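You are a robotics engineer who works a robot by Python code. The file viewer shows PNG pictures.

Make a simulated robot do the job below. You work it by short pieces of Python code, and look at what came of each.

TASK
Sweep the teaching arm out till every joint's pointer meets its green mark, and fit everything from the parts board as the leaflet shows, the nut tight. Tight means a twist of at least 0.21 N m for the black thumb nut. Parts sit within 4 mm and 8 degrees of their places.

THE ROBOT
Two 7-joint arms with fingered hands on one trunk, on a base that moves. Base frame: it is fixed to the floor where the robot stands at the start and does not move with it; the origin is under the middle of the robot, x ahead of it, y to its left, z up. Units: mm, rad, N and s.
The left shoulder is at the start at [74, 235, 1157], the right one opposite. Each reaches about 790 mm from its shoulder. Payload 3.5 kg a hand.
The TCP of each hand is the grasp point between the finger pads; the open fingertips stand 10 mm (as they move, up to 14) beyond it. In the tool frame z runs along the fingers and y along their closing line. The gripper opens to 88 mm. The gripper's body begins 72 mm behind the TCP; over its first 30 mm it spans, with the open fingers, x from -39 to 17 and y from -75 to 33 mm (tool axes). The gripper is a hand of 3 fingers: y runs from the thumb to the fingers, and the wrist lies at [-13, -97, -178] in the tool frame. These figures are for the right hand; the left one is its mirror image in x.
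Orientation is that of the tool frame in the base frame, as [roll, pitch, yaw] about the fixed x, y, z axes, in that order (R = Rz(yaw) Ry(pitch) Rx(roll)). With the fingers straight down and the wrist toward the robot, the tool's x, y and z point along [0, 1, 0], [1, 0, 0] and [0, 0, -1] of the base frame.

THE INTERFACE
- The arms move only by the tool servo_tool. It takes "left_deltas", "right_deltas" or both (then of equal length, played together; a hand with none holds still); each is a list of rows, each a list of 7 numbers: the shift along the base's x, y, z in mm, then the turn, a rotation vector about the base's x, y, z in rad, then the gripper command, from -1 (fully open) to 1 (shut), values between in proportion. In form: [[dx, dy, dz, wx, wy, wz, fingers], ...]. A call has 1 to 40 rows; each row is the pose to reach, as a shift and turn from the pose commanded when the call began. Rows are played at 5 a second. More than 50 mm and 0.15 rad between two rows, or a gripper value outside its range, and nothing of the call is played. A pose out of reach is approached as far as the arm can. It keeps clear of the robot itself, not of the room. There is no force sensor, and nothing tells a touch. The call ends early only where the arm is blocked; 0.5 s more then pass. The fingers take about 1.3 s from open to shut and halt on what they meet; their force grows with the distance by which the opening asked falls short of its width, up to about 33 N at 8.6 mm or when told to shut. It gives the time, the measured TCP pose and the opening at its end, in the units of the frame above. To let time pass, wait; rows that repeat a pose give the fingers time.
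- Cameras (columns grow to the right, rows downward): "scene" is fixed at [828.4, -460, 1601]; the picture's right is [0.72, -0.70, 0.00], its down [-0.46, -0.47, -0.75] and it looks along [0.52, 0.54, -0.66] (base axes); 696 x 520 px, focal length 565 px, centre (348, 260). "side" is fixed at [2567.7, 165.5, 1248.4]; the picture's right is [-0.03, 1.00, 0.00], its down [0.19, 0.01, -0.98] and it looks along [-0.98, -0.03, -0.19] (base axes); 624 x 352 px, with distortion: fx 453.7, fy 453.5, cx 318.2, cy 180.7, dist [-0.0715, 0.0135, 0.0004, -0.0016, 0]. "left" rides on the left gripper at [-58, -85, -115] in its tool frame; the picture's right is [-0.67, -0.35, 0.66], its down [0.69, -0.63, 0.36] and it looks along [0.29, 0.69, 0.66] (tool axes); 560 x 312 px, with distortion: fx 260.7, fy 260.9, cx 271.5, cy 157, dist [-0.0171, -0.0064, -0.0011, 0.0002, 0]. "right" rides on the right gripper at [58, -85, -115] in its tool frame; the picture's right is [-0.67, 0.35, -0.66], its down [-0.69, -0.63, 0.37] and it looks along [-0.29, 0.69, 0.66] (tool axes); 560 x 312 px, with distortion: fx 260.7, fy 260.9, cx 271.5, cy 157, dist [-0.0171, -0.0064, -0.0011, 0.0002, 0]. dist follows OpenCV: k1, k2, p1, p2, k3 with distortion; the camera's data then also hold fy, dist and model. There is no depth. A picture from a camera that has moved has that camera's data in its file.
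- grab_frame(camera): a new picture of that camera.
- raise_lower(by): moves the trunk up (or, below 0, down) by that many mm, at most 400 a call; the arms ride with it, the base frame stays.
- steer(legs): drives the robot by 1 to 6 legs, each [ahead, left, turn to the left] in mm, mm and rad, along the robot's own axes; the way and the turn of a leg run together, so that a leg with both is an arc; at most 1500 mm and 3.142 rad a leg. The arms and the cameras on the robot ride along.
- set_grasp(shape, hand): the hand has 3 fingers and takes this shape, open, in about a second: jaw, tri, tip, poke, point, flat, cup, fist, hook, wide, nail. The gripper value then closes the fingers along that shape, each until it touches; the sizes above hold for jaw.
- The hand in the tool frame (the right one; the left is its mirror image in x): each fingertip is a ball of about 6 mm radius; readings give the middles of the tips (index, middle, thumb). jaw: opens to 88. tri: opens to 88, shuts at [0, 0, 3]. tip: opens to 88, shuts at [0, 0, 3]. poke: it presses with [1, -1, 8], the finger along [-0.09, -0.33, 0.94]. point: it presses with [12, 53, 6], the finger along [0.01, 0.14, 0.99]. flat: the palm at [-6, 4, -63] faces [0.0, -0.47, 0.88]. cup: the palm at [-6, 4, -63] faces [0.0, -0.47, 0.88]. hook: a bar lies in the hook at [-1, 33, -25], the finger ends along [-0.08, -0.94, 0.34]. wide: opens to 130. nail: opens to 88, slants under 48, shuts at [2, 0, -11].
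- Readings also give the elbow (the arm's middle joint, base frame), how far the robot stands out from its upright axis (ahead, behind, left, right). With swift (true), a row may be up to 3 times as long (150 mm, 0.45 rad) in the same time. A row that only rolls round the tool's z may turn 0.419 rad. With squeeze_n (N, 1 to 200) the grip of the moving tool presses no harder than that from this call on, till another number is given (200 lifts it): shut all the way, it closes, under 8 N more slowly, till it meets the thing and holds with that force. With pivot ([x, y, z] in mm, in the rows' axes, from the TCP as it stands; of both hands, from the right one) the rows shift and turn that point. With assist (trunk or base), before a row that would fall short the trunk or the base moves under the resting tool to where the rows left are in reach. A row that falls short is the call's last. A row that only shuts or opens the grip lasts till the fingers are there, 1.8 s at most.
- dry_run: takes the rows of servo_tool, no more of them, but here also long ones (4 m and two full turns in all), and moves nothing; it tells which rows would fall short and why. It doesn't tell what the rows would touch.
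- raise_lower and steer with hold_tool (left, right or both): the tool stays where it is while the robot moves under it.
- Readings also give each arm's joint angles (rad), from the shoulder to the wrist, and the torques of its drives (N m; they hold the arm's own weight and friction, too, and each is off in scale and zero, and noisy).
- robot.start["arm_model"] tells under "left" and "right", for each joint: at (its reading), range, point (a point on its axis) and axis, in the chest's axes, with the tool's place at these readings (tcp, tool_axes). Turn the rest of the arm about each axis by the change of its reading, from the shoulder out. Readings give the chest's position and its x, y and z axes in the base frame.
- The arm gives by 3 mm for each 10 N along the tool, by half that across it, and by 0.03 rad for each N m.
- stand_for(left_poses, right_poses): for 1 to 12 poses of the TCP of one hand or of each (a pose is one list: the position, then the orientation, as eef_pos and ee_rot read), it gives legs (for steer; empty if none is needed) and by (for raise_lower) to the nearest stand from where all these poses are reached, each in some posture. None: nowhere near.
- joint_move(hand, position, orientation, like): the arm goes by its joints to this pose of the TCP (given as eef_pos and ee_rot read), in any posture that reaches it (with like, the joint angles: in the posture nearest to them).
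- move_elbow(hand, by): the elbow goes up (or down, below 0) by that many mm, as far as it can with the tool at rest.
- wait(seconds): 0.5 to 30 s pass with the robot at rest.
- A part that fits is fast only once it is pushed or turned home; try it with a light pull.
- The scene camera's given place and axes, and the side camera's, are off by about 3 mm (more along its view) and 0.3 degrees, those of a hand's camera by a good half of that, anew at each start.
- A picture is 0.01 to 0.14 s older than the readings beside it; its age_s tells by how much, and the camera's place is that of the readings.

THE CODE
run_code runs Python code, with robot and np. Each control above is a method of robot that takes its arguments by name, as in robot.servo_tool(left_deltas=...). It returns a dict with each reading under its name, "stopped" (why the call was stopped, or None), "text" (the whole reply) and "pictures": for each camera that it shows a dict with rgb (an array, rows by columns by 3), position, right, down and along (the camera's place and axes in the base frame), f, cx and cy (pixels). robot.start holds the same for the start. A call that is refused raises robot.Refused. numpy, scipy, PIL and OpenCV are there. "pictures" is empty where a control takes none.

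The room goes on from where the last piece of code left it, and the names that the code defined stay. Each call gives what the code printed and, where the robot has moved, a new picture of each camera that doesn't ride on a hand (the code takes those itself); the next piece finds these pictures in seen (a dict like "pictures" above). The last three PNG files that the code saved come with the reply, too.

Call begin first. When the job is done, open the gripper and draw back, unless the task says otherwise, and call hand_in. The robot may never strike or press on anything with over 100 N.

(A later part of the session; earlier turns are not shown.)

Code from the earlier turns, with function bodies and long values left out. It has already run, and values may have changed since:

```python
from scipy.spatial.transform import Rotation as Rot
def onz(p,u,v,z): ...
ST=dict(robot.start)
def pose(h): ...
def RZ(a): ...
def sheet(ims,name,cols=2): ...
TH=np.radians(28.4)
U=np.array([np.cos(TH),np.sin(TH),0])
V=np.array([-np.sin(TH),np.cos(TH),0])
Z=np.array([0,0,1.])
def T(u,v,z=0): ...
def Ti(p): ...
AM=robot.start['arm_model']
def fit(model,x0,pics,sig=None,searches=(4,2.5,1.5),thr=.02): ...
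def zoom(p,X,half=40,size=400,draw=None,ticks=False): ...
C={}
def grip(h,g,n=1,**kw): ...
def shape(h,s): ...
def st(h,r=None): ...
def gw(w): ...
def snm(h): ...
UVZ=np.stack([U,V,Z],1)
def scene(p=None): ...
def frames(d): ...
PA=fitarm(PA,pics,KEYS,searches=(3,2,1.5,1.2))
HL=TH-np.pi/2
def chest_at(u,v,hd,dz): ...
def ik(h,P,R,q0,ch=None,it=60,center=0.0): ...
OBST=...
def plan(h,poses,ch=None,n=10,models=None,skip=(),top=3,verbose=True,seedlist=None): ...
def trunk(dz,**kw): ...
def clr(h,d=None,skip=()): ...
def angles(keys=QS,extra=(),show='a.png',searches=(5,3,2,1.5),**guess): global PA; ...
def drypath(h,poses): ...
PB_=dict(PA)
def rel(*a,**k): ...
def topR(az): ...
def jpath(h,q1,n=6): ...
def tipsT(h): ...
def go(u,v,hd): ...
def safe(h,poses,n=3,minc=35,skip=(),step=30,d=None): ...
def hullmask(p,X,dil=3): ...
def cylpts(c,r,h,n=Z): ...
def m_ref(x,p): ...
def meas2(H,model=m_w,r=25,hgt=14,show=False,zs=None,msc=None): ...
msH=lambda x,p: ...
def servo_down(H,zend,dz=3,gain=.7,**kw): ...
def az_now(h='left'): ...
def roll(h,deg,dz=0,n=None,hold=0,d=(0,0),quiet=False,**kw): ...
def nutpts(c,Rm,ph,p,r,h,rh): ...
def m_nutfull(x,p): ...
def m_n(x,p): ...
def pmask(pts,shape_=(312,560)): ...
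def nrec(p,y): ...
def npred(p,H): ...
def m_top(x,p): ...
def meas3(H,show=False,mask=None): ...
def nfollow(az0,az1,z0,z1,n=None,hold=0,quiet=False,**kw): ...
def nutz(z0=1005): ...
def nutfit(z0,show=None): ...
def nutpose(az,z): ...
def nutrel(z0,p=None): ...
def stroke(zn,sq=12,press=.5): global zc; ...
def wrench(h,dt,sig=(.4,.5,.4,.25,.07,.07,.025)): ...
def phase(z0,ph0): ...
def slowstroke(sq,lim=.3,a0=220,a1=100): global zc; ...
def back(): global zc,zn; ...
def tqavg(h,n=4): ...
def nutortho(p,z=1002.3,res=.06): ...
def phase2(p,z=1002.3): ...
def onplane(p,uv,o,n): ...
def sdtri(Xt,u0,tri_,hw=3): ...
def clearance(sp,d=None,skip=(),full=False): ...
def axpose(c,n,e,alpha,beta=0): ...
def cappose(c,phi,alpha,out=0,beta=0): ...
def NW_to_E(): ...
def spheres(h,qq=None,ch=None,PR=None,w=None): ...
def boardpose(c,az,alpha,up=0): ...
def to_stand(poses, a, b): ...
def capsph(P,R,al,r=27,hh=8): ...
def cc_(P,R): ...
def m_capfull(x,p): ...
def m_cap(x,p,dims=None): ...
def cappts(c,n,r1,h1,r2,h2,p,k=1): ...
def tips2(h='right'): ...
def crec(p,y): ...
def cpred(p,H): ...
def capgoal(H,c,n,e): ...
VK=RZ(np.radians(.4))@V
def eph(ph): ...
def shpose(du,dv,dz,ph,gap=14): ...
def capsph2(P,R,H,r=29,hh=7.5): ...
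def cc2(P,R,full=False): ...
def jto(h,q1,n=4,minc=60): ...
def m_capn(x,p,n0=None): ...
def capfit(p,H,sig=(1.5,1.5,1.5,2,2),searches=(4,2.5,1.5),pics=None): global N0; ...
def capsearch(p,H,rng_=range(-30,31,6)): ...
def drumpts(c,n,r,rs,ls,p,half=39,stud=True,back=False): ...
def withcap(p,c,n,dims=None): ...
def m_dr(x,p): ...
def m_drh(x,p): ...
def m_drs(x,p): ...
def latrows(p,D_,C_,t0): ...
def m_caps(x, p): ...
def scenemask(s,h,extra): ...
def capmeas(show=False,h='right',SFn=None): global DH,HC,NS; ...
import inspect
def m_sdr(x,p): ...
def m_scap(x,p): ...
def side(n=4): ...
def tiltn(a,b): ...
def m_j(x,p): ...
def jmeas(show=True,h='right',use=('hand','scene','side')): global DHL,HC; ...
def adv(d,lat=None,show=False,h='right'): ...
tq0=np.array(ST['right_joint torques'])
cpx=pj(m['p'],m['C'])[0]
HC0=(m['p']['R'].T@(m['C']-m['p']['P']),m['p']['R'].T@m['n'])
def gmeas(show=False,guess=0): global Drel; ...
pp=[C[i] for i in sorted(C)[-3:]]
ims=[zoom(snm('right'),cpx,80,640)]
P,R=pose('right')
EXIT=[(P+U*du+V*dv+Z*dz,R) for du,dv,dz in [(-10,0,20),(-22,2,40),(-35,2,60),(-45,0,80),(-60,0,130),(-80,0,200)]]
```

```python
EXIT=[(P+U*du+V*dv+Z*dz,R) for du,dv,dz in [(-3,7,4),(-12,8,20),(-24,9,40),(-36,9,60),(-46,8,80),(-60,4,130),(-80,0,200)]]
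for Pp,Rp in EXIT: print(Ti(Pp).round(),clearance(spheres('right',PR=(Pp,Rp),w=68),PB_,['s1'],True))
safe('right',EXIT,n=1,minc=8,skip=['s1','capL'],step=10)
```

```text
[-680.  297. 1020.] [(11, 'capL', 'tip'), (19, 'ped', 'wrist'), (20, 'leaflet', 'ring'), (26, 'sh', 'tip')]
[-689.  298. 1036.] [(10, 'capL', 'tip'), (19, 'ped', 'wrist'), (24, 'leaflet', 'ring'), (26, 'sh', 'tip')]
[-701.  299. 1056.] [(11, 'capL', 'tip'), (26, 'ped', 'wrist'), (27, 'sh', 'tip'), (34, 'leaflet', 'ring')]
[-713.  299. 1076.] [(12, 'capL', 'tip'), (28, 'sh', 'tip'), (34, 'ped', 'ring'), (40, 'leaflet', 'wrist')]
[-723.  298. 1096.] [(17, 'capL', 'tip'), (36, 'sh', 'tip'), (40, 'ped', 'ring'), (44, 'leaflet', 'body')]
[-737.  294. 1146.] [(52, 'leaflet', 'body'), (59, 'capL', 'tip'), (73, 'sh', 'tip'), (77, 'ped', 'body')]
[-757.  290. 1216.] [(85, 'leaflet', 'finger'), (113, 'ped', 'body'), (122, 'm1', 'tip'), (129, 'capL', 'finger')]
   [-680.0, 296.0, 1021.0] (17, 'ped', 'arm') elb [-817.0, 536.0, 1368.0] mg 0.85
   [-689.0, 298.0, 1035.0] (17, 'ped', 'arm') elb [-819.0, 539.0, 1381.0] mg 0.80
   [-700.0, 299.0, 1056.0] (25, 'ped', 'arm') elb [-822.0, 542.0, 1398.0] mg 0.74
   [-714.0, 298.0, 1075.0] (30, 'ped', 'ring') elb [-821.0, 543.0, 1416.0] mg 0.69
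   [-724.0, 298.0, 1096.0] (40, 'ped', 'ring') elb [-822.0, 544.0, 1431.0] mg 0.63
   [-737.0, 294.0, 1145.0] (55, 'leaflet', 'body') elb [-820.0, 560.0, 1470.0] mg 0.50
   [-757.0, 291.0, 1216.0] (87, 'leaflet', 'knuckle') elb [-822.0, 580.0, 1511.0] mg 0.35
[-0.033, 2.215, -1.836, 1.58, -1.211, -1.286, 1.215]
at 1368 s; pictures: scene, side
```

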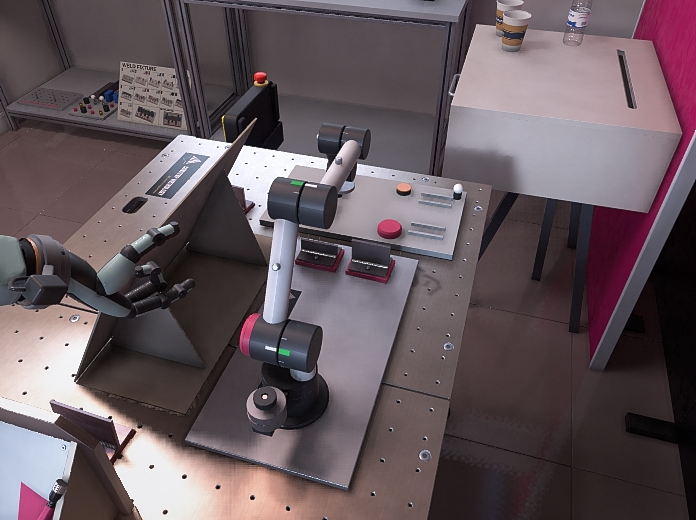

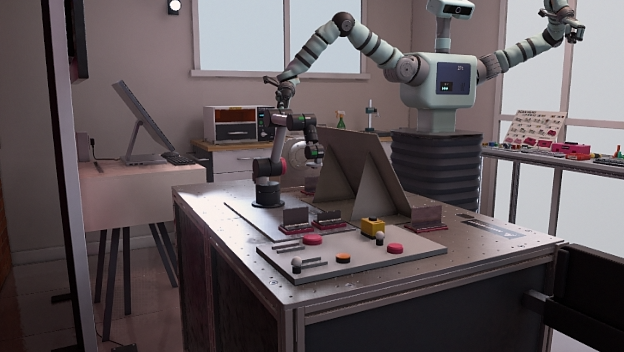

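```python
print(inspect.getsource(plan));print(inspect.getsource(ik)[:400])
angles(['q1','q2','q3','q4'])
f=frames(PA);print({k:Ti(f[k]) for k in ('S','E','W','J6','F')})
```

```text
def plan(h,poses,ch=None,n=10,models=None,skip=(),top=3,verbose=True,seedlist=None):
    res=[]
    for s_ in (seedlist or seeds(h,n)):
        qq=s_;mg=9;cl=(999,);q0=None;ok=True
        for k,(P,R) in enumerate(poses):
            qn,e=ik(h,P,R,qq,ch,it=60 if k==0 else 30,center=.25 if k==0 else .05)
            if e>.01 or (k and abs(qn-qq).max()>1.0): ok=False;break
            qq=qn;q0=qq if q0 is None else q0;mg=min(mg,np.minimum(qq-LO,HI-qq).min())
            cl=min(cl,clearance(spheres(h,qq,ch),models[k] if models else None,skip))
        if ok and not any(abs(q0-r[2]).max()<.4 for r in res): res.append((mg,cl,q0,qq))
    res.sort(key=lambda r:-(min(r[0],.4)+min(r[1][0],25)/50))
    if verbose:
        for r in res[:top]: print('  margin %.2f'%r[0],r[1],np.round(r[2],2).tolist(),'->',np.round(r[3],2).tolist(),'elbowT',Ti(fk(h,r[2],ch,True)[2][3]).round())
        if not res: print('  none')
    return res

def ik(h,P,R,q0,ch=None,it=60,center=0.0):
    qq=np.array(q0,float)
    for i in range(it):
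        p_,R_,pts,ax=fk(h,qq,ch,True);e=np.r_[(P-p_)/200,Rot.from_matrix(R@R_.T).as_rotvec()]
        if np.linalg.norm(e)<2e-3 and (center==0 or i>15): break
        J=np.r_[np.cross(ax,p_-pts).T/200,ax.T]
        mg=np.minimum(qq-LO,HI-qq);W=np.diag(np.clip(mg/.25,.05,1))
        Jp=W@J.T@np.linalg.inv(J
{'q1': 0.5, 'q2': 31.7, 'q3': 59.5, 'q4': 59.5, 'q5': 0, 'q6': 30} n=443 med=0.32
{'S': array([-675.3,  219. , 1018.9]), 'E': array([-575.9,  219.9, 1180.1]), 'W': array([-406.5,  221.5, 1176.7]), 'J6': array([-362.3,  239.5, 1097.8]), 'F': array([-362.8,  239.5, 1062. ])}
at 1368 s; pictures: a.png
```

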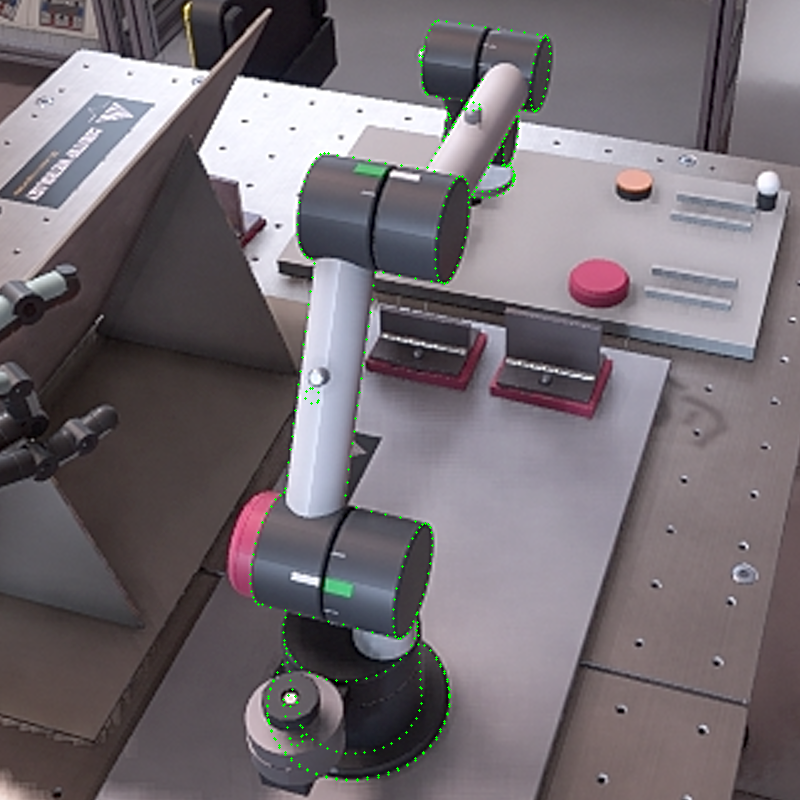

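```python
PB_=dict(PA)
f=frames(PA);VK=f['Y']
EF=f['E']+VK*PA['w2'];WF=f['W']+VK*PA['w4'];print(Ti(EF),Ti(WF))
def dpose(face,gap,ph,al=0,be=0): return axpose(face+VK*(gap+6),VK,eph(ph),al,be)
for nm,face,us in (('elbow',EF,(-828,-740,-650)),('wrist',WF,(-650,-570,-480))):
  for u0 in us:
    for ph in (60,90,120):
        print(nm,u0,ph,end=' ')
        plan('right',[dpose(face,50,ph),dpose(face,0,ph)],chest_at(u0,1080,TH,200),models=[PA]*2,n=4,top=1,skip=['s2','s3'])
```

```text
[-576.2  260.  1180.1] [-406.8  255.5 1176.7]
elbow -828 60   margin 0.60 (8, 'leaflet', 'body') [0.26, 0.45, 1.16, 1.92, 0.46, -1.61, -1.92] -> [0.23, 0.59, 1.16, 1.7, 0.48, -1.49, -1.95] elbowT [-723.  689. 1086.]
elbow -828 90   margin 0.46 (4, 'leaflet', 'body') [1.39, 2.1, -1.94, 1.83, 1.09, -1.28, -0.72] -> [1.3, 2.04, -1.91, 1.61, 1.1, -1.08, -0.87] elbowT [-789.  558. 1448.]
elbow -828 120   margin 0.62 (0, 'leaflet', 'body') [0.11, 0.79, 0.66, 1.67, 2.0, 2.24, -0.3] -> [0.2, 0.82, 0.74, 1.46, 2.11, 1.98, -0.22] elbowT [-755.  615. 1142.]
elbow -740 60   margin 0.48 (8, 'leaflet', 'body') [0.55, 0.37, 1.65, 2.04, 0.53, -1.72, -2.49] -> [0.44, 0.49, 1.59, 1.82, 0.54, -1.61, -2.43] elbowT [-558.  718. 1096.]
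elbow -740 90   margin 0.52 (4, 'leaflet', 'body') [0.36, 0.39, 1.35, 1.99, 0.25, -1.8, -2.46] -> [0.28, 0.54, 1.32, 1.77, 0.3, -1.71, -2.4] elbowT [-609.  705. 1083.]
elbow -740 120   margin 0.53 (0, 'leaflet', 'body') [-0.62, 1.17, 0.63, 1.85, 1.07, -2.15, -1.29] -> [-0.56, 1.2, 0.62, 1.64, 0.95, -1.94, -1.49] elbowT [-798.  562. 1279.]
elbow -650 60   margin 0.45 (8, 'leaflet', 'body') [0.1, 0.37, 1.66, 2.06, 0.9, -1.75, -2.24] -> [0.05, 0.49, 1.62, 1.85, 0.86, -1.61, -2.28] elbowT [-608.  705. 1073.]
elbow -650 90   margin 0.45 (4, 'leaflet', 'body') [-0.05, 0.41, 1.39, 2.06, 0.63, -1.85, -2.26] -> [-0.11, 0.55, 1.36, 1.85, 0.62, -1.72, -2.27] elbowT [-648.  693. 1083.]
elbow -650 120   margin 0.49 (0, 'leaflet', 'body') [0.93, 0.42, 1.9, 2.02, -0.35, -1.16, 2.51] -> [0.93, 0.56, 1.93, 1.8, -0.44, -1.06, 2.5] elbowT [-377.  727. 1160.]
wrist -650 60   margin 0.61 (7, 'leaflet', 'body') [0.01, 0.57, 1.02, 1.9, 0.57, -1.58, -1.67] -> [0.01, 0.69, 1.03, 1.69, 0.58, -1.43, -1.73] elbowT [-615.  657. 1103.]
wrist -650 90   margin 0.46 (2, 'leaflet', 'body') [1.24, 2.11, -1.84, 1.83, 1.07, -1.22, -0.7] -> [1.17, 2.05, -1.82, 1.61, 1.08, -1.03, -0.86] elbowT [-610.  559. 1454.]
wrist -650 120   margin 0.19 (-1, 'leaflet', 'body') [-0.61, 2.09, -0.13, 1.63, 1.49, -1.44, -0.98] -> [-0.96, 2.18, 0.04, 1.38, 1.54, -1.17, -1.17] elbowT [-537.  569. 1459.]
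wrist -570 60   margin 0.52 (7, 'leaflet', 'body') [-0.51, 0.68, 1.0, 2.0, 0.75, -1.37, -1.4] -> [-0.46, 0.76, 1.02, 1.78, 0.77, -1.25, -1.54] elbowT [-674.  640. 1173.]
wrist -570 90   margin 0.29 (2, 'leaflet', 'body') [0.95, 2.27, -1.78, 1.97, 0.88, -1.02, -0.6] -> [0.89, 2.2, -1.77, 1.75, 0.9, -0.83, -0.72] elbowT [-563.  581. 1490.]
wrist -570 120   margin 0.43 (-1, 'leaflet', 'body') [1.2, 0.39, 1.92, 1.88, -0.75, -0.84, 2.55] -> [1.2, 0.55, 1.96, 1.66, -0.86, -0.75, 2.57] elbowT [-243.  757. 1219.]
wrist -480 60   margin 0.48 (7, 'leaflet', 'body') [-0.66, 0.51, 1.16, 2.03, 0.88, -1.22, -1.64] -> [-0.59, 0.61, 1.2, 1.82, 0.92, -1.15, -1.77] elbowT [-637.  687. 1177.]
wrist -480 90   margin 0.48 (2, 'leaflet', 'body') [-0.58, 0.61, 1.09, 2.03, 0.81, -1.68, -1.74] -> [-0.53, 0.7, 1.11, 1.82, 0.78, -1.56, -1.86] elbowT [-609.  658. 1175.]
wrist -480 120   margin 0.52 (0, 'leaflet', 'body') [0.99, 0.45, 1.95, 1.99, 2.18, 1.09, -1.31] -> [0.92, 0.57, 1.93, 1.78, 2.13, 1.05, -1.19] elbowT [-196.  723. 1176.]
at 1368 s; pictures: none, as the robot has not moved
```

```python
for be in (-12,0,12):
  for ph in (60,90,120):
    print(be,ph,[clearance(spheres('right',PR=dpose(EF,g,ph,0,be),w=50),PA,['s2','el']) for g in (25,12,0)])
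print('F2 tests')
for u0 in (340,380):
  for v0 in (403,):
    for dz in (100,200):
      for ph in (110,135):
        print('wrist',u0,v0,dz,ph,end=' ')
        plan('right',[dpose(WF,20,ph),dpose(WF,0,ph)],chest_at(u0,v0,HL,dz),models=[PA]*2,n=4,top=1,skip=['s2','s3'])
print(ST['stands out'])
```

```text
-12 60 [(31, 't1', 'tip'), (21, 't1', 'tip'), (15, 't1', 'tip')]
-12 90 [(30, 'leaflet', 'body'), (22, 't1', 'tip'), (10, 't1', 'tip')]
-12 120 [(25, 'leaflet', 'body'), (21, 't1', 'tip'), (9, 't1', 'tip')]
0 60 [(19, 'leaflet', 'body'), (21, 't1', 'tip'), (12, 't1', 'tip')]
0 90 [(16, 'leaflet', 'body'), (15, 't1', 'tip'), (4, 't1', 'tip')]
0 120 [(13, 'leaflet', 'body'), (15, 't1', 'tip'), (3, 't1', 'tip')]
12 60 [(11, 'leaflet', 'body'), (16, 't1', 'tip'), (7, 't1', 'tip')]
12 90 [(7, 'leaflet', 'body'), (9, 't1', 'tip'), (-2, 't1', 'tip')]
12 120 [(7, 'leaflet', 'body'), (8, 't1', 'tip'), (-3, 't1', 'tip')]
F2 tests
wrist 340 403 100 110   margin 0.48 (20, 'leaflet', 'body') [-0.67, 0.79, 1.55, 1.47, -1.97, 1.72, -1.73] -> [-0.64, 0.81, 1.52, 1.49, -1.99, 1.7, -1.68] elbowT [-119.  539. 1134.]
wrist 340 403 100 135   margin 0.65 (19, 'leaflet', 'body') [2.04, 1.59, 1.9, 1.55, -0.31, -2.19, 0.76] -> [2.05, 1.54, 1.92, 1.58, -0.33, -2.14, 0.73] elbowT [-170.  262. 1364.]
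wrist 340 403 200 110   margin 0.51 (20, 'leaflet', 'body') [-0.12, 2.03, -1.79, 1.42, -1.09, -1.68, 0.78] -> [-0.11, 2.06, -1.73, 1.45, -1.15, -1.59, 0.75] elbowT [-183.  345. 1453.]
wrist 340 403 200 135   margin 0.51 (19, 'leaflet', 'body') [-0.1, 2.03, -1.79, 1.57, -0.81, -1.66, 0.23] -> [-0.09, 2.06, -1.73, 1.59, -0.85, -1.58, 0.18] elbowT [-183.  345. 1452.]
wrist 380 403 100 110   margin 0.41 (20, 'leaflet', 'body') [-0.11, 2.12, -1.9, 1.22, -1.06, -1.83, 1.15] -> [-0.13, 2.16, -1.81, 1.24, -1.12, -1.75, 1.12] elbowT [-131.  341. 1379.]
wrist 380 403 100 135   margin 0.40 (19, 'leaflet', 'body') [2.35, 1.7, 1.75, 1.32, 1.33, 1.92, 2.58] -> [2.31, 1.66, 1.81, 1.35, 1.36, 1.88, 2.6] elbowT [-135.  302. 1371.]
wrist 380 403 200 110   margin 0.61 (20, 'leaflet', 'body') [-0.13, 1.93, -1.79, 1.18, -1.08, -1.69, 0.94] -> [-0.12, 1.96, -1.74, 1.2, -1.15, -1.61, 0.91] elbowT [-152.  353. 1424.]
wrist 380 403 200 135   margin 0.59 (19, 'leaflet', 'body') [-0.12, 1.95, -1.78, 1.35, -0.83, -1.62, 0.35] -> [-0.1, 1.97, -1.72, 1.37, -0.88, -1.54, 0.3] elbowT [-151.  350. 1429.]
[483.0, 258.0, 521.0, 799.0]
at 1368 s; pictures: none, as the robot has not moved
```

```python
for u0,v0 in ((340,403),(340,470)):
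    for dz in (50,150):
      for ph in (120,150):
        print('elbow',u0,v0,dz,ph,end=' ')
        plan('right',[dpose(EF,20,ph,0,-5),dpose(EF,0,ph,0,-5)],chest_at(u0,v0,HL,dz),models=[PA]*2,n=4,top=1,skip=['s2','s3'])
M2=T(-495,201,1200)
for dz in (100,200):
  for az in (0,30,60):
    print('mk',dz,az,end=' ');plan('right',[(M2+Z*60,topR(az)),(M2+Z*20,topR(az))],chest_at(340,403,HL,dz),models=[PA]*2,n=4,top=1,skip=['m2'])
```

```text
elbow 340 403 50 120   none
elbow 340 403 50 150   margin 0.46 (17, 'leaflet', 'ring') [-0.37, 1.79, -1.85, 0.49, -0.69, -1.47, 0.8] -> [-0.28, 1.84, -1.81, 0.56, -0.82, -1.41, 0.75] elbowT [-198.  381. 1242.]
elbow 340 403 150 120   none
elbow 340 403 150 150   margin 0.37 (17, 'leaflet', 'ring') [-0.42, 1.21, 1.35, 0.4, 2.21, -1.17, 0.99] -> [-0.38, 1.19, 1.36, 0.48, 2.11, -1.13, 1.05] elbowT [-189.  431. 1238.]
elbow 340 470 50 120   none
elbow 340 470 50 150   margin 0.60 (17, 'leaflet', 'ring') [-0.13, 1.91, -1.68, 0.63, -1.1, -1.24, 0.65] -> [-0.09, 1.93, -1.62, 0.65, -1.22, -1.16, 0.62] elbowT [-194.  418. 1269.]
elbow 340 470 150 120   none
elbow 340 470 150 150   margin 0.54 (17, 'leaflet', 'ring') [-0.09, 1.72, -1.6, 0.58, -1.13, -1.15, 0.45] -> [-0.02, 1.74, -1.58, 0.6, -1.21, -1.09, 0.42] elbowT [-202.  427. 1312.]
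mk 100 0   margin 0.85 (61, 'el', 'knuckle') [1.14, 1.3, 1.24, 0.96, -0.08, -2.02, 0.56] -> [1.03, 1.21, 1.35, 1.06, -0.09, -1.98, 0.51] elbowT [-169.  202. 1265.]
mk 100 30   margin 0.83 (62, 'el', 'knuckle') [1.61, 1.37, 1.48, 0.87, -0.47, -1.83, -0.21] -> [1.5, 1.3, 1.61, 0.98, -0.46, -1.78, -0.29] elbowT [-158.  200. 1331.]
mk 100 60   none
mk 200 0   margin 0.86 (61, 'el', 'knuckle') [-0.13, 1.33, 1.07, 1.14, 1.18, -2.0, 1.27] -> [-0.14, 1.25, 1.04, 1.18, 1.12, -1.92, 1.26] elbowT [-199.  366. 1297.]
mk 200 30   margin 0.31 (62, 'el', 'knuckle') [1.46, 2.26, -1.8, 1.08, 2.24, -0.95, 0.39] -> [1.48, 2.24, -1.95, 1.12, 2.25, -0.8, 0.35] elbowT [-171.  406. 1458.]
mk 200 60   margin 0.43 (65, 't2', 'knuckle') [-0.59, 2.14, -1.1, 0.72, -1.85, -1.29, -0.88] -> [-0.56, 2.09, -1.01, 0.78, -1.99, -1.15, -0.97] elbowT [-172.  305. 1466.]
at 1368 s; pictures: none, as the robot has not moved
```

```python
rel('right',(-20,20,40),n=3)
def drivecheck(u,v,hd,n=6,hs=('right','left')):
    x,y,h0=ST['robot x, y, heading'];b0=np.array([x,y,0]);b1=T(u,v,0);out=[]
    for t in np.linspace(0,1,n+1):
        b=b0+(b1-b0)*t;Rz=RZ((hd-h0)*t);c=(999,)
        for h in hs:
            sp=[(b+Rz@(s[0]-b0),s[1],s[2]) for s in spheres(h,np.array(ST[h+'_joint angles']))+spheres(h,PR=pose(h),w=70)]
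            c=min(c,clearance(sp,PA))
        out.append(c)
    print(out);return min(out)[0]
c=drivecheck(-828,1330,TH)
if c>40: go(-828,1330,TH)
print(ST['right_joint angles'],ST['left_joint angles'],Ti(pose('left')[0]),ST['chest position'])
```

```text
right T [-777.   309.4 1257.2] rpy [-1.533, 0.039, -1.627] w 68.6 stop None
[(98, 'leaflet', 'finger'), (76, 'leaflet', 'finger'), (67, 'leaflet', 'finger'), (75, 'leaflet', 'tip'), (96, 'leaflet', 'tip'), (127, 'leaflet', 'tip'), (142, 'ped', 'finger')]
base [453.6, 856.4, 0.495] T [-826.1 1328.2    0. ] None t 1371.5
[-0.042, 2.335, -1.904, 1.669, -1.227, -1.379, 1.272] [1.878, 1.372, -1.19, 1.866, 2.173, -1.829, 1.52] [-380.9 1560.7 1430.7] [425.4, 844.5, 1349.9]
at 1372 s; pictures: scene, side
```

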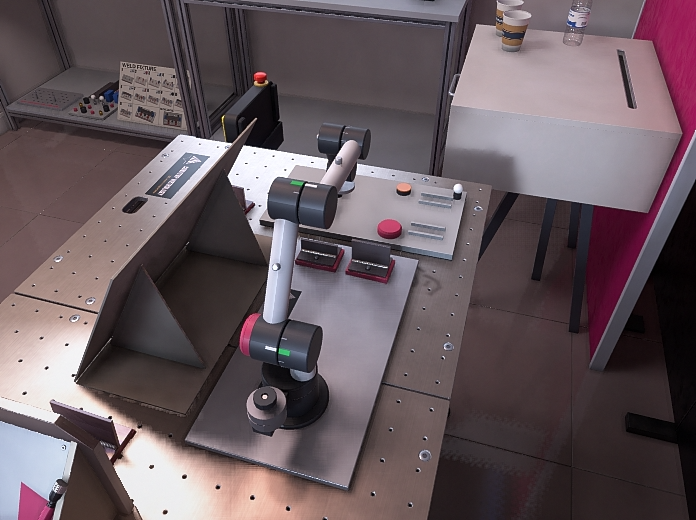

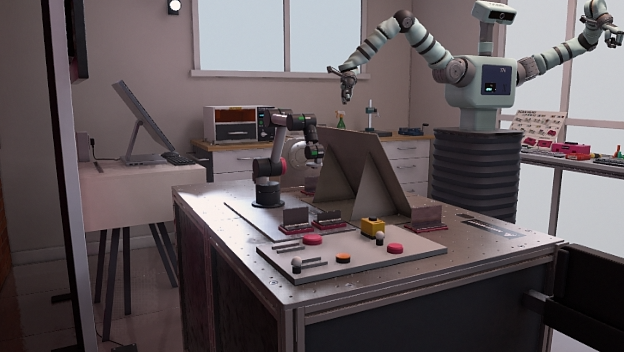

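```python
CM_=T(-252.5,177.3,901)
q_now=np.array(ST['right_joint angles'])
for dz in (0,100,200):
  for az in (0,30,60,90):
    print(dz,az,end=' ');plan('right',[boardpose(CM_,az,0,150),boardpose(CM_,az,0,75),boardpose(CM_,az,0,0)],chest_at(360,403,HL,dz),models=[PA]*3,top=1,skip=['capM'],seedlist=[q_now,np.array([1.39,2.1,-1.94,1.83,1.09,-1.28,-0.72]),np.array([-0.12,1.95,-1.78,1.35,-0.83,-1.62,0.35])])
drivecheck(0,1330,TH,n=10)
```

```text
0 0   margin 0.05 (38, 'coupT', 'knuckle') [1.34, 2.51, -1.43, 2.18, -2.31, 1.6, -1.95] -> [1.17, 2.26, -1.79, 2.19, -2.57, 1.21, -1.34] elbowT [-111.  468. 1290.]
0 30   none
0 60   none
0 90   none
100 0   margin 0.13 (38, 'coupT', 'knuckle') [0.51, 2.42, -1.21, 2.21, -2.25, 0.95, -1.25] -> [0.34, 1.97, -1.24, 2.04, -2.73, 1.05, -0.89] elbowT [-102.  372. 1448.]
100 30   margin 0.08 (40, 'coupT', 'knuckle') [0.93, 2.49, -1.61, 2.22, 1.09, -0.63, 1.82] -> [1.08, 2.05, -2.1, 2.04, 0.33, -0.71, 2.61] elbowT [-102.  434. 1427.]
100 60   margin 0.06 (39, 'rails2', 'knuckle') [0.46, 2.51, -1.48, 2.09, -1.7, -0.17, -2.23] -> [-0.53, 2.11, -0.75, 1.91, -0.75, -0.58, -2.88] elbowT [ -86.  381. 1462.]
100 90   margin 0.12 (32, 'fl', 'ring') [0.09, 2.45, -1.35, 1.88, -1.97, -0.79, -1.98] -> [0.16, 2.01, -1.39, 1.73, -1.79, -0.58, -2.44] elbowT [ -94.  329. 1456.]
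200 0   none
200 30   margin 0.12 (40, 'coupT', 'knuckle') [1.21, 2.24, -2.07, 2.13, 0.6, -0.7, 2.25] -> [0.39, 1.71, -1.53, 1.8, 0.18, -0.78, 2.88] elbowT [-149.  402. 1466.]
200 60   none
200 90   margin 0.40 (32, 'fl', 'ring') [0.14, 2.16, -1.37, 1.81, -1.86, -0.62, -2.3] -> [0.16, 1.69, -1.39, 1.49, -1.74, -0.56, -2.57] elbowT [-146.  333. 1487.]
[(143, 'ped', 'finger'), (163, 'leaflet', 'tip'), (163, 'leaflet', 'tip'), (162, 'leaflet', 'tip'), (162, 'leaflet', 'tip'), (162, 'leaflet', 'tip'), (167, 'leaflet', 'tip'), (194, 'leaflet', 'finger'), (240, 'leaflet', 'knuckle'), (276, 'leaflet', 'cam'), (318, 'table', 'finger')]
at 1372 s; pictures: none, as the robot has not moved
```

```python
print(AM['right']['at'])
go(300,1330,TH);go(720,1330,TH)
drivecheck(720,1330,HL)
go(720,1330,HL)
drivecheck(720,500,HL)
go(720,500,HL)
for dz in (100,200):
  for az in (0,30,60):
    print(dz,az);plan('right',[boardpose(CM_,az,0,150),boardpose(CM_,az,0,75),boardpose(CM_,az,0,0)],chest_at(380,403,HL,dz),models=[PA]*3,top=2,skip=['capM'],n=8)
```

```text
[1.9045, 1.34338, -1.17461, 1.88967, -2.20295, 1.7736, -2.68641]
base [1439.5, 1390.0, 0.494] T [ 294.9 1328.6    0. ] None t 1377.5
base [1808.3, 1598.9, 0.497] T [ 718.7 1337.     0. ] None t 1380.8
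[(729, 'table', 'arm'), (601, 'table', 'ring'), (475, 'table', 'finger'), (372, 'table', 'finger'), (347, 'table', 'finger'), (426, 'table', 'tip'), (569, 'table', 'tip')]
base [1811.2, 1592.6, -1.079] T [ 718.2 1330.1    0. ] None t 1385.2
[(573, 'table', 'tip'), (467, 'table', 'tip'), (382, 'table', 'tip'), (329, 'table', 'finger'), (317, 'table', 'finger'), (299, 'deco2', 'finger'), (274, 'leaflet', 'tip')]
base [2201.9, 864.1, -1.078] T [715.4 503.4   0. ] None t 1390.2
100 0
  margin 0.38 (38, 'coupT', 'knuckle') [1.58, 0.41, 1.92, 2.14, -0.68, -1.29, -0.41] -> [1.27, 0.26, 2.18, 1.97, -0.36, -1.11, -0.38] elbowT [  87.   36. 1230.]
  margin 0.16 (38, 'coupT', 'knuckle') [1.59, 2.41, -1.93, 2.14, 1.41, -1.44, 2.23] -> [1.28, 1.97, -2.18, 1.97, 0.94, -1.01, 2.72] elbowT [-119.  451. 1346.]
100 30
  margin 0.39 (39, 'table', 'arm') [-0.02, 0.61, 1.14, 2.13, 1.37, -2.45, 1.22] -> [-0.09, 0.3, 1.02, 1.97, 0.8, -1.73, 0.72] elbowT [ -55.  379. 1013.]
  margin 0.38 (40, 'coupT', 'knuckle') [-0.77, 1.02, 0.99, 2.1, 1.38, -1.65, 1.42] -> [-0.54, 0.74, 0.63, 1.95, 0.91, -1.39, 1.22] elbowT [-114.  513. 1180.]
100 60
  margin 0.52 (39, 'rails2', 'knuckle') [-0.41, 0.79, 1.13, 1.99, 1.63, -1.84, 0.65] -> [-0.25, 0.45, 0.99, 1.84, 1.24, -1.57, 0.22] elbowT [ -87.  476. 1082.]
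  margin 0.18 (39, 'rails2', 'knuckle') [1.76, 0.84, 2.05, 1.99, 1.51, 1.85, 0.55] -> [1.29, 0.68, 2.38, 1.83, 1.95, 1.85, 0.59] elbowT [ -14.   79. 1312.]
200 0
  margin 0.47 (38, 'coupT', 'knuckle') [-0.12, 0.51, 0.83, 2.04, 0.86, -2.22, 1.66] -> [-0.23, 0.47, 0.55, 1.71, 0.48, -1.58, 1.63] elbowT [ -26.  408. 1096.]
  margin 0.46 (38, 'coupT', 'knuckle') [0.33, 0.21, 1.2, 2.06, 0.37, -2.09, 0.99] -> [0.06, 0.14, 0.98, 1.72, 0.19, -1.51, 1.1] elbowT [  57.  279. 1061.]
200 30
  margin 0.33 (40, 'coupT', 'knuckle') [-0.82, 1.06, 0.65, 2.01, 1.04, -1.25, 1.48] -> [-0.52, 0.85, 0.28, 1.7, 0.63, -1.0, 1.38] elbowT [-116.  512. 1287.]
  margin 0.21 (40, 'coupT', 'knuckle') [0.7, 0.2, 1.67, 2.06, 2.26, 2.03, 1.81] -> [0.73, 0.09, 1.95, 1.73, 2.65, 1.38, 1.89] elbowT [  73.  182. 1098.]
200 60
  margin 0.45 (39, 'rails2', 'knuckle') [-0.7, 0.86, 0.79, 1.9, 1.36, -1.14, 0.5] -> [-0.45, 0.64, 0.56, 1.59, 1.12, -0.89, 0.17] elbowT [ -88.  525. 1232.]
  margin 0.21 (39, 'rails2', 'knuckle') [-0.45, 0.65, 0.92, 1.92, -2.64, 1.49, 2.7] -> [-0.32, 0.46, 0.76, 1.6, -2.63, 1.1, 2.58] elbowT [ -55.  494. 1156.]
at 1390 s; pictures: scene, side
```

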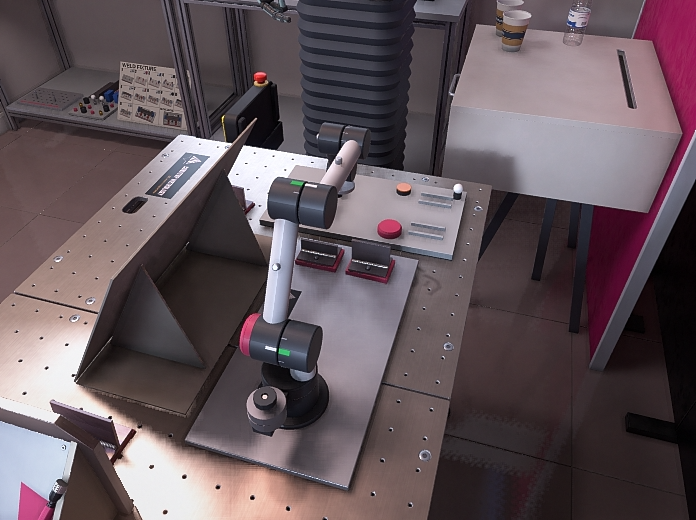

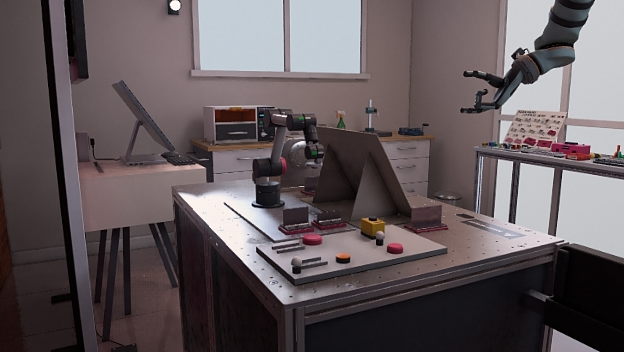

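```python
qs=np.array([0.14,2.16,-1.37,1.81,-1.86,-0.62,-2.3])
for az in (65,75,90):
  for u0 in (380,420):
    print(az,u0,end=' ');r=plan('right',[boardpose(CM_,az,0,150),boardpose(CM_,az,0,75),boardpose(CM_,az,0,0)],chest_at(u0,403,HL,200),models=[PA]*3,top=1,skip=['capM'],seedlist=[qs])
r=plan('right',[boardpose(CM_,78,0,150),boardpose(CM_,78,0,75),boardpose(CM_,78,0,0)],chest_at(400,403,HL,200),models=[PA]*3,top=1,skip=['capM'],seedlist=[qs])
QP=r[0][2];print(ST['right_joint angles']);jpath('right',QP)
```

```text
65 380   margin 0.09 (38, 'rails2', 'knuckle') [0.11, 2.19, -1.33, 1.9, -1.24, -0.44, -2.61] -> [0.41, 1.71, -1.68, 1.58, -0.99, -0.53, -2.91] elbowT [-122.  331. 1494.]
65 420   margin 0.38 (38, 'rails2', 'knuckle') [0.17, 2.13, -1.39, 1.73, -1.59, -0.42, -2.28] -> [0.21, 1.67, -1.44, 1.4, -1.34, -0.44, -2.62] elbowT [ -91.  335. 1479.]
75 380   margin 0.28 (37, 'rails2', 'knuckle') [0.19, 2.17, -1.41, 1.84, -1.61, -0.49, -2.4] -> [0.22, 1.7, -1.46, 1.51, -1.37, -0.51, -2.73] elbowT [-126.  336. 1488.]
75 420   margin 0.46 (37, 'rails2', 'knuckle') [0.12, 2.11, -1.36, 1.65, -1.82, -0.56, -2.12] -> [0.15, 1.65, -1.38, 1.32, -1.71, -0.5, -2.37] elbowT [ -94.  332. 1472.]
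90 380   margin 0.43 (32, 'fl', 'ring') [0.11, 2.13, -1.35, 1.72, -1.92, -0.67, -2.2] -> [0.13, 1.67, -1.36, 1.39, -1.88, -0.58, -2.42] elbowT [-130.  331. 1479.]
90 420   margin 0.50 (32, 'fl', 'ring') [0.05, 2.06, -1.3, 1.52, -2.04, -0.76, -2.0] -> [0.11, 1.6, -1.31, 1.17, -2.12, -0.67, -2.12] elbowT [ -99.  330. 1459.]
  margin 0.43 (36, 'rails2', 'knuckle') [0.14, 2.13, -1.38, 1.72, -1.79, -0.56, -2.21] -> [0.17, 1.67, -1.4, 1.39, -1.64, -0.52, -2.49] elbowT [-110.  333. 1479.]
[-0.042, 2.334, -1.904, 1.669, -1.227, -1.379, 1.272]
  tcp [ -50.  458. 1257.] elb [ 240.  502. 1539.] (308, 'leaflet', 'knuckle')
  tcp [ -30.  416. 1227.] elb [ 233.  502. 1530.] (289, 'leaflet', 'knuckle')
  tcp [  -4.  379. 1194.] elb [ 227.  502. 1521.] (272, 'board', 'knuckle')
  tcp [  24.  349. 1161.] elb [ 221.  501. 1513.] (258, 'capS', 'knuckle')
  tcp [  46.  325. 1130.] elb [ 216.  500. 1504.] (249, 'capS', 'knuckle')
  tcp [  60.  305. 1104.] elb [ 211.  498. 1495.] (251, 'capS', 'knuckle')
  tcp [  63.  283. 1088.] elb [ 207.  495. 1487.] (246, 'table', 'knuckle')
at 1390 s; pictures: none, as the robot has not moved
```

```python
jto('right',QP,n=5);trunk(200)
shape('right','tri')
print(Ti(pose('right')[0]))
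c=drivecheck(400,403,HL)
if c>45: go(400,403,HL)
st('right');print(clr('right',PA))
```

```text
right T [ -24.5  408.4 1220.1] rpy [-1.657, -0.414, -2.749] w 68.6 stop None
  q [-0.026, 2.293, -1.792, 1.681, -1.326, -1.232, 0.583] elbow [ 234.  496. 1529.]
    (286, 'board', 'knuckle')
right T [   8.3  368.3 1182.8] rpy [-2.038, -0.764, -2.066] w 68.6 stop None
  q [-0.026, 2.255, -1.674, 1.693, -1.419, -1.096, -0.108] elbow [ 225.  495. 1521.]
    (267, 'board', 'knuckle')
right T [  39.5  339.1 1142. ] rpy [-2.7, -0.813, -1.096] w 68.6 stop None
  q [-0.005, 2.217, -1.564, 1.707, -1.513, -0.946, -0.812] elbow [ 218.  492. 1510.]
    (253, 'capS', 'knuckle')
right T [  58.8  314.3 1108.5] rpy [3.133, -0.499, -0.292] w 68.6 stop None
  q [-0.014, 2.182, -1.422, 1.717, -1.611, -0.787, -1.513] elbow [ 215.  490. 1501.]
    (250, 'capS', 'knuckle')
right T [  62.9  284.4 1087. ] rpy [3.01, -0.032, 0.28] w 68.6 stop None
  q [0.072, 2.138, -1.335, 1.723, -1.752, -0.586, -2.215] elbow [ 209.  490. 1490.]
    (247, 'table', 'knuckle')
trunk 199.9000000000001 None
[  62.8  283.  1084.5]
[(201, 'table', 'tip'), (190, 'table', 'tip'), (170, 'capS', 'tip'), (155, 'mkA', 'tip'), (142, 'scanner', 'tip'), (122, 'j6', 'body'), (79, 'j6', 'body')]
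base [1975.0, 627.9, -1.085] T [403.5 403.6   0. ] None t 1400.8
right T [-256.2  187.  1084.3] rpy [3.011, -0.034, 0.275] w 82.2 stop None
(74, 'j6', 'body')
at 1401 s; pictures: scene, side
```

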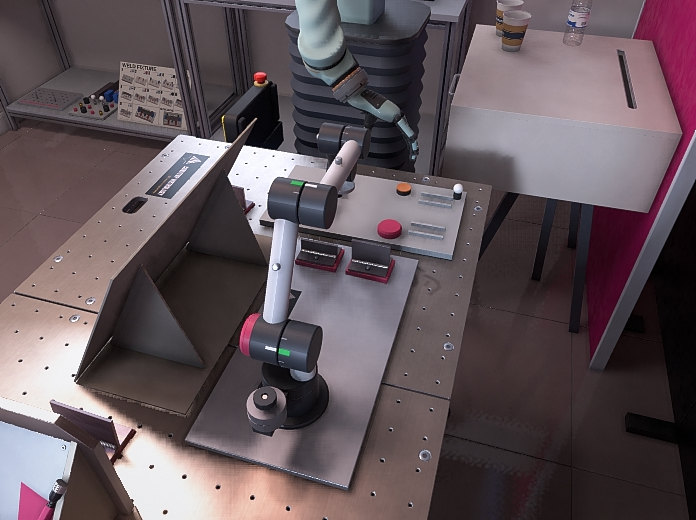

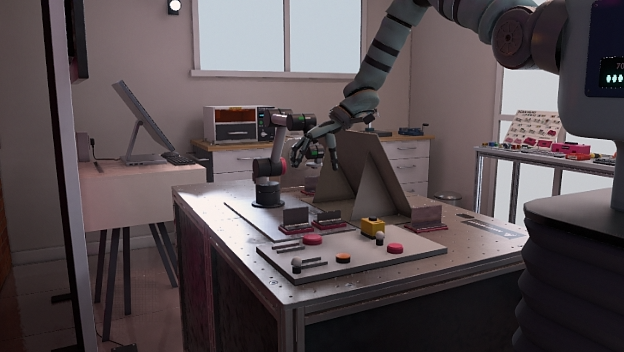

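```python
views=[]
for du,dv,up in ((25,0,110),(25,-40,70),(0,0,45)):
    tg=boardpose(CM_+U*du+V*dv,78,0,up);safe('right',[tg],n=2,minc=20,skip=['capM']);views.append(snm('right'))
sheet([v['rgb'] for v in views],'a.png',2)
```

```text
   [-239.0, 181.0, 1048.0] (77, 'j6', 'body') elb [-119.0, 386.0, 1469.0] mg 0.50
   [-228.0, 178.0, 1016.0] (83, 'j6', 'body') elb [-123.0, 386.0, 1444.0] mg 0.53
[-0.017, 1.976, -1.154, 1.719, -1.73, -0.291, -2.473]
   [-228.0, 158.0, 992.0] (76, 'j6', 'ring') elb [-134.0, 383.0, 1417.0] mg 0.52
   [-228.0, 136.0, 975.0] (72, 'j6', 'ring') elb [-134.0, 381.0, 1390.0] mg 0.58
[0.091, 1.789, -1.129, 1.576, -1.937, -0.131, -2.423]
   [-241.0, 157.0, 961.0] (57, 'j6', 'ring') elb [-140.0, 384.0, 1381.0] mg 0.63
   [-252.0, 175.0, 951.0] (47, 'j6', 'ring') elb [-138.0, 386.0, 1377.0] mg 0.68
[0.033, 1.742, -1.196, 1.463, -1.963, -0.297, -2.323]
at 1406 s; pictures: scene, side, a.png
```

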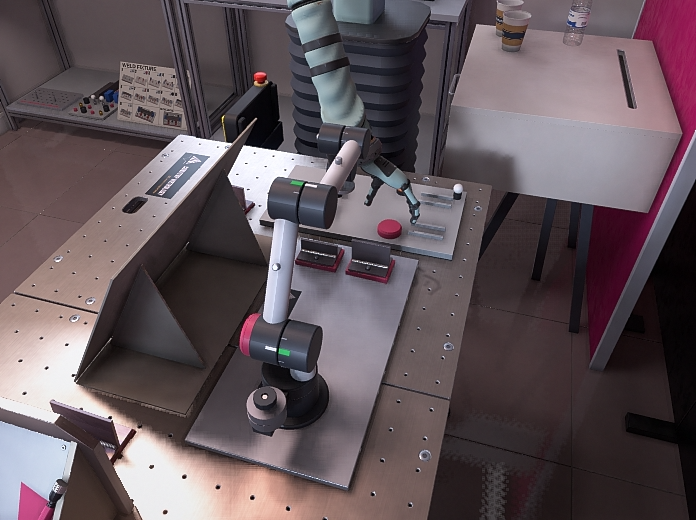

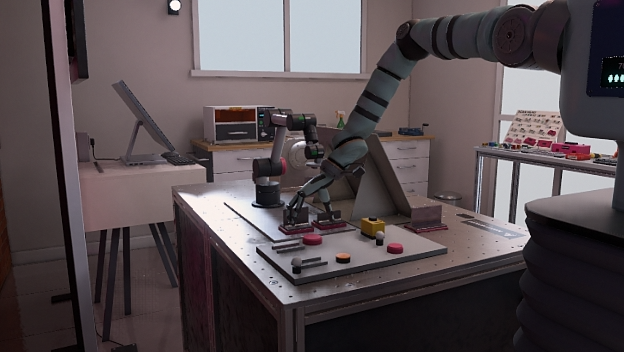

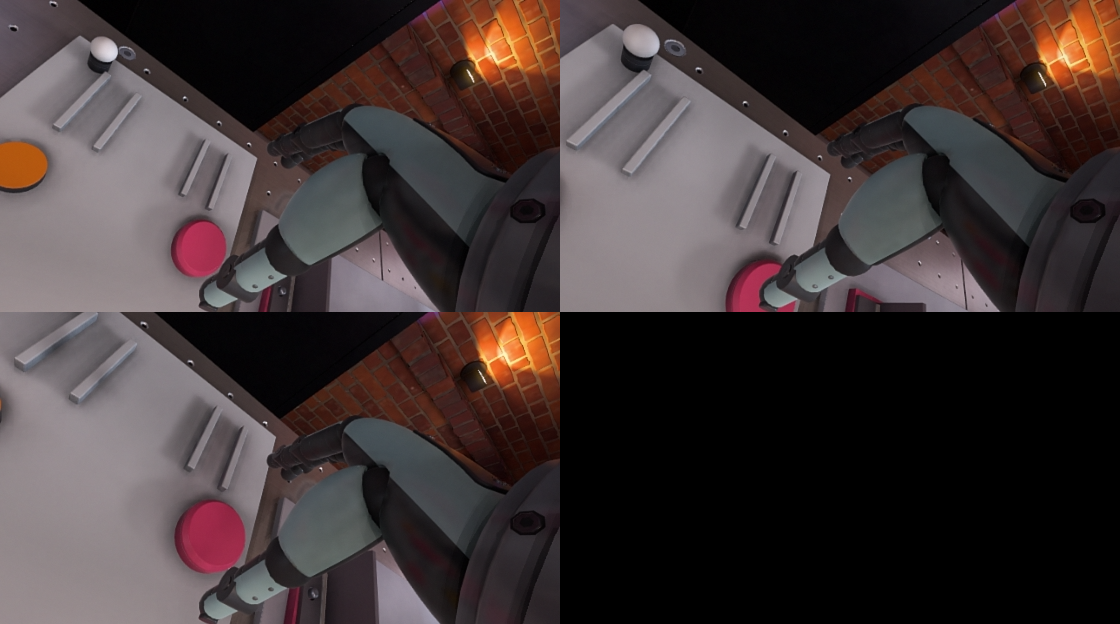

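```python
s=scene()
x=fit(m_capfull,[-252.5,177.3,895,25.5,11.9,22.5,15.2],[views[0],views[2],s],sig=[5,5,1,3,1,3,1],searches=(5,3,2,1.5));print(x,fit.info)
xM=x
for v_ in (views[0],views[2]):
    y=fit(lambda y,p:m_capfull(np.r_[y,x[3:]],p),x[:3],[v_],sig=[5,5,5],searches=(3,2,1.5));print(y,fit.info)
sheet([zoom(v_,T(*x[:3]),h_,640,m_capfull(x,v_)[0]) for v_,h_ in ((views[0],45),(views[2],50),(s,25))],'a.png',3)
```

```text
[-252.2  176.3  895.8   24.3    0.1   21.4   15.2] n=252 med=0.26
[-251.5  176.7  896.1] n=74 med=0.13
[-252.2  176.2  896.1] n=88 med=0.16
at 1406 s; pictures: a.png
```

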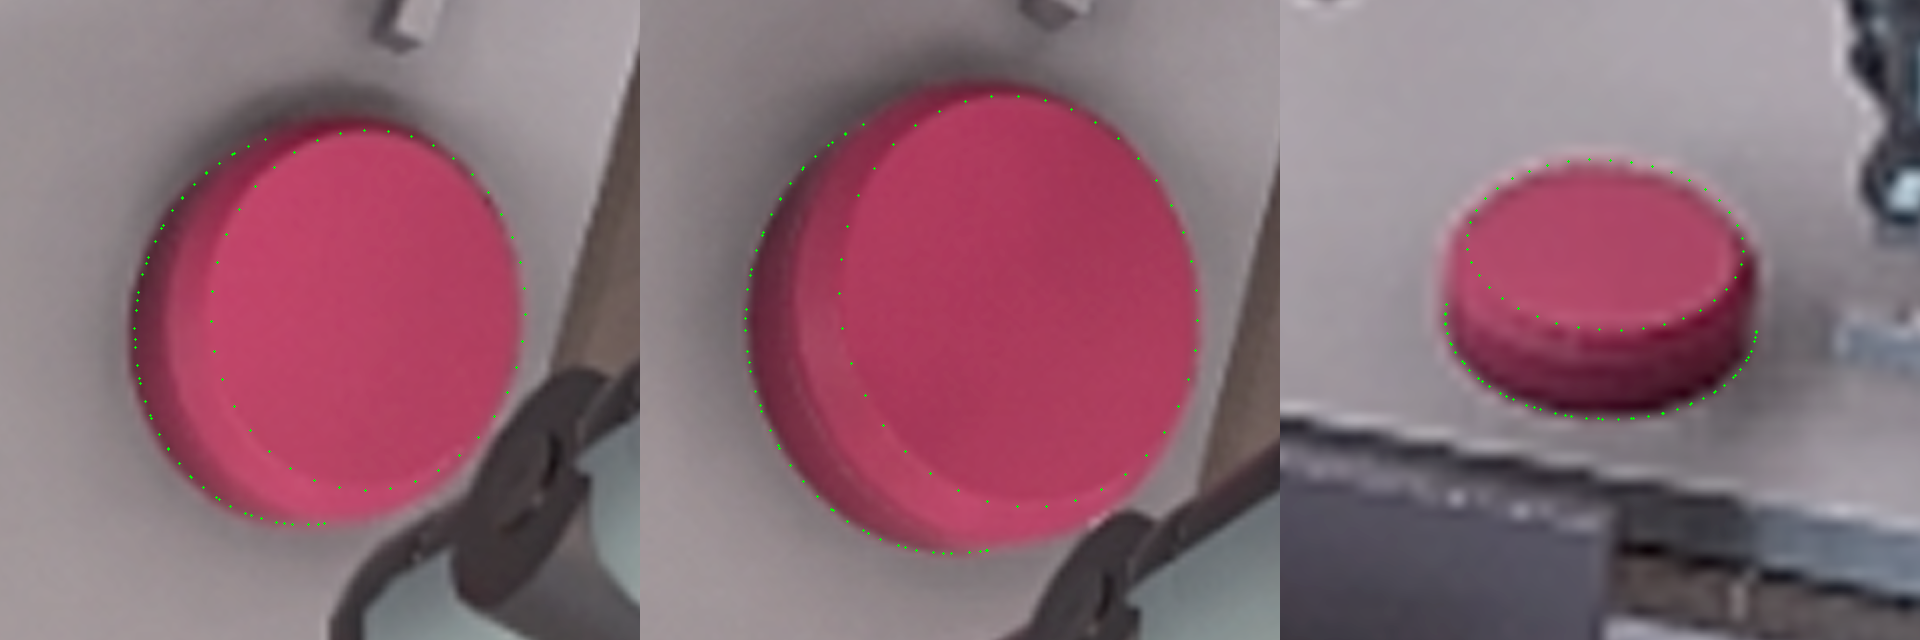

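```python
CAPM=(24.3,9.,21.4,15.2);CAPD=CAPM
v_=views[2]
for px in ((222,490-312),(229,487-312),(188,470-312)):
    print(Ti(onz(v_,*px,896)))
grip('right',gw(60),n=3);print(np.array(ST['right_fingertips']),ST['right_grip_width'])
```

```text
[-249.6  136.9  896. ]
[-254.4  130.9  896. ]
[-218.5  137.9  896. ]
[[  7.9  34.4   3.6]
 [ -7.4  36.1   3.2]
 [  0.3 -35.9   3. ]] 61.8
at 1407 s; pictures: scene, side
```

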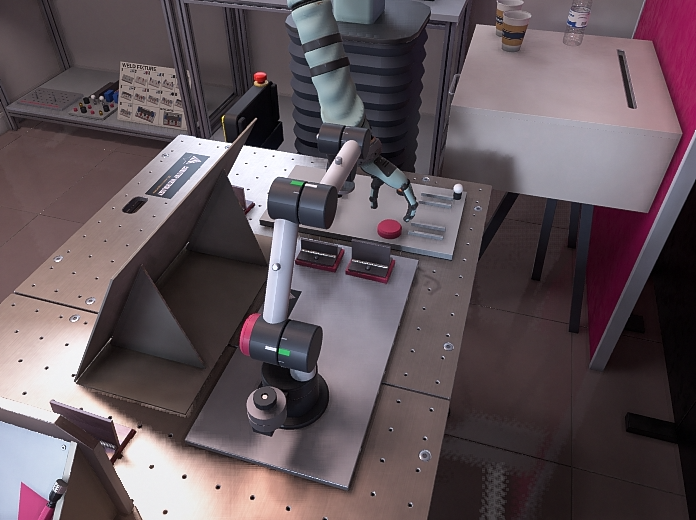

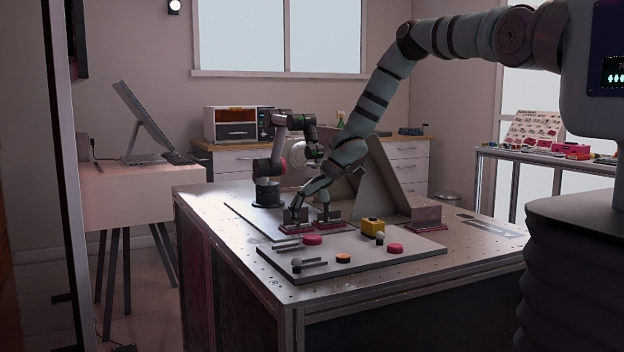

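```python
CM_=T(-252.2,176.3,895.8)
grip('right',gw(57),n=3);print(np.array(ST['right_fingertips']),ST['right_grip_width'])
safe('right',[boardpose(CM_,65,0,26)],n=2,minc=10,skip=['capM','rails2','board'],step=10)
v_=snm('right');y=fit(lambda y,p:m_capfull(np.r_[y,CAPM],p),Ti(CM_),[v_],sig=[3,3,.3],searches=(3,2,1.5));print(y,fit.info);print(tipsT('right'));st('right')
sheet([zoom(v_,CM_,90,800,m_capfull(np.r_[y,CAPM],v_)[0]),zoom(scene(),CM_,45,800)],'a.png',2)
```

```text
[[  7.2  34.4   4.5]
 [ -6.9  33.7   3.3]
 [ -0.3 -34.6   3. ]] 57.3
   [-252.0, 179.0, 936.0] (54, 'fl', 'ring') elb [-145.0, 389.0, 1364.0] mg 0.35
   [-251.0, 174.0, 925.0] (58, 'coupT', 'knuckle') elb [-139.0, 378.0, 1359.0] mg -0.00
[0.147, 1.689, -1.332, 1.489, -1.115, -0.26, -3.005]
[-251.   176.   895.4] n=60 med=0.21
[[-259.   139.9  920.5]
 [-271.5  146.4  921.6]
 [-237.2  206.4  922. ]]
right T [-251.2  174.1  924.8] rpy [3.137, -0.003, 0.065] w 57.4 stop None
at 1411 s; pictures: scene, side, a.png
```

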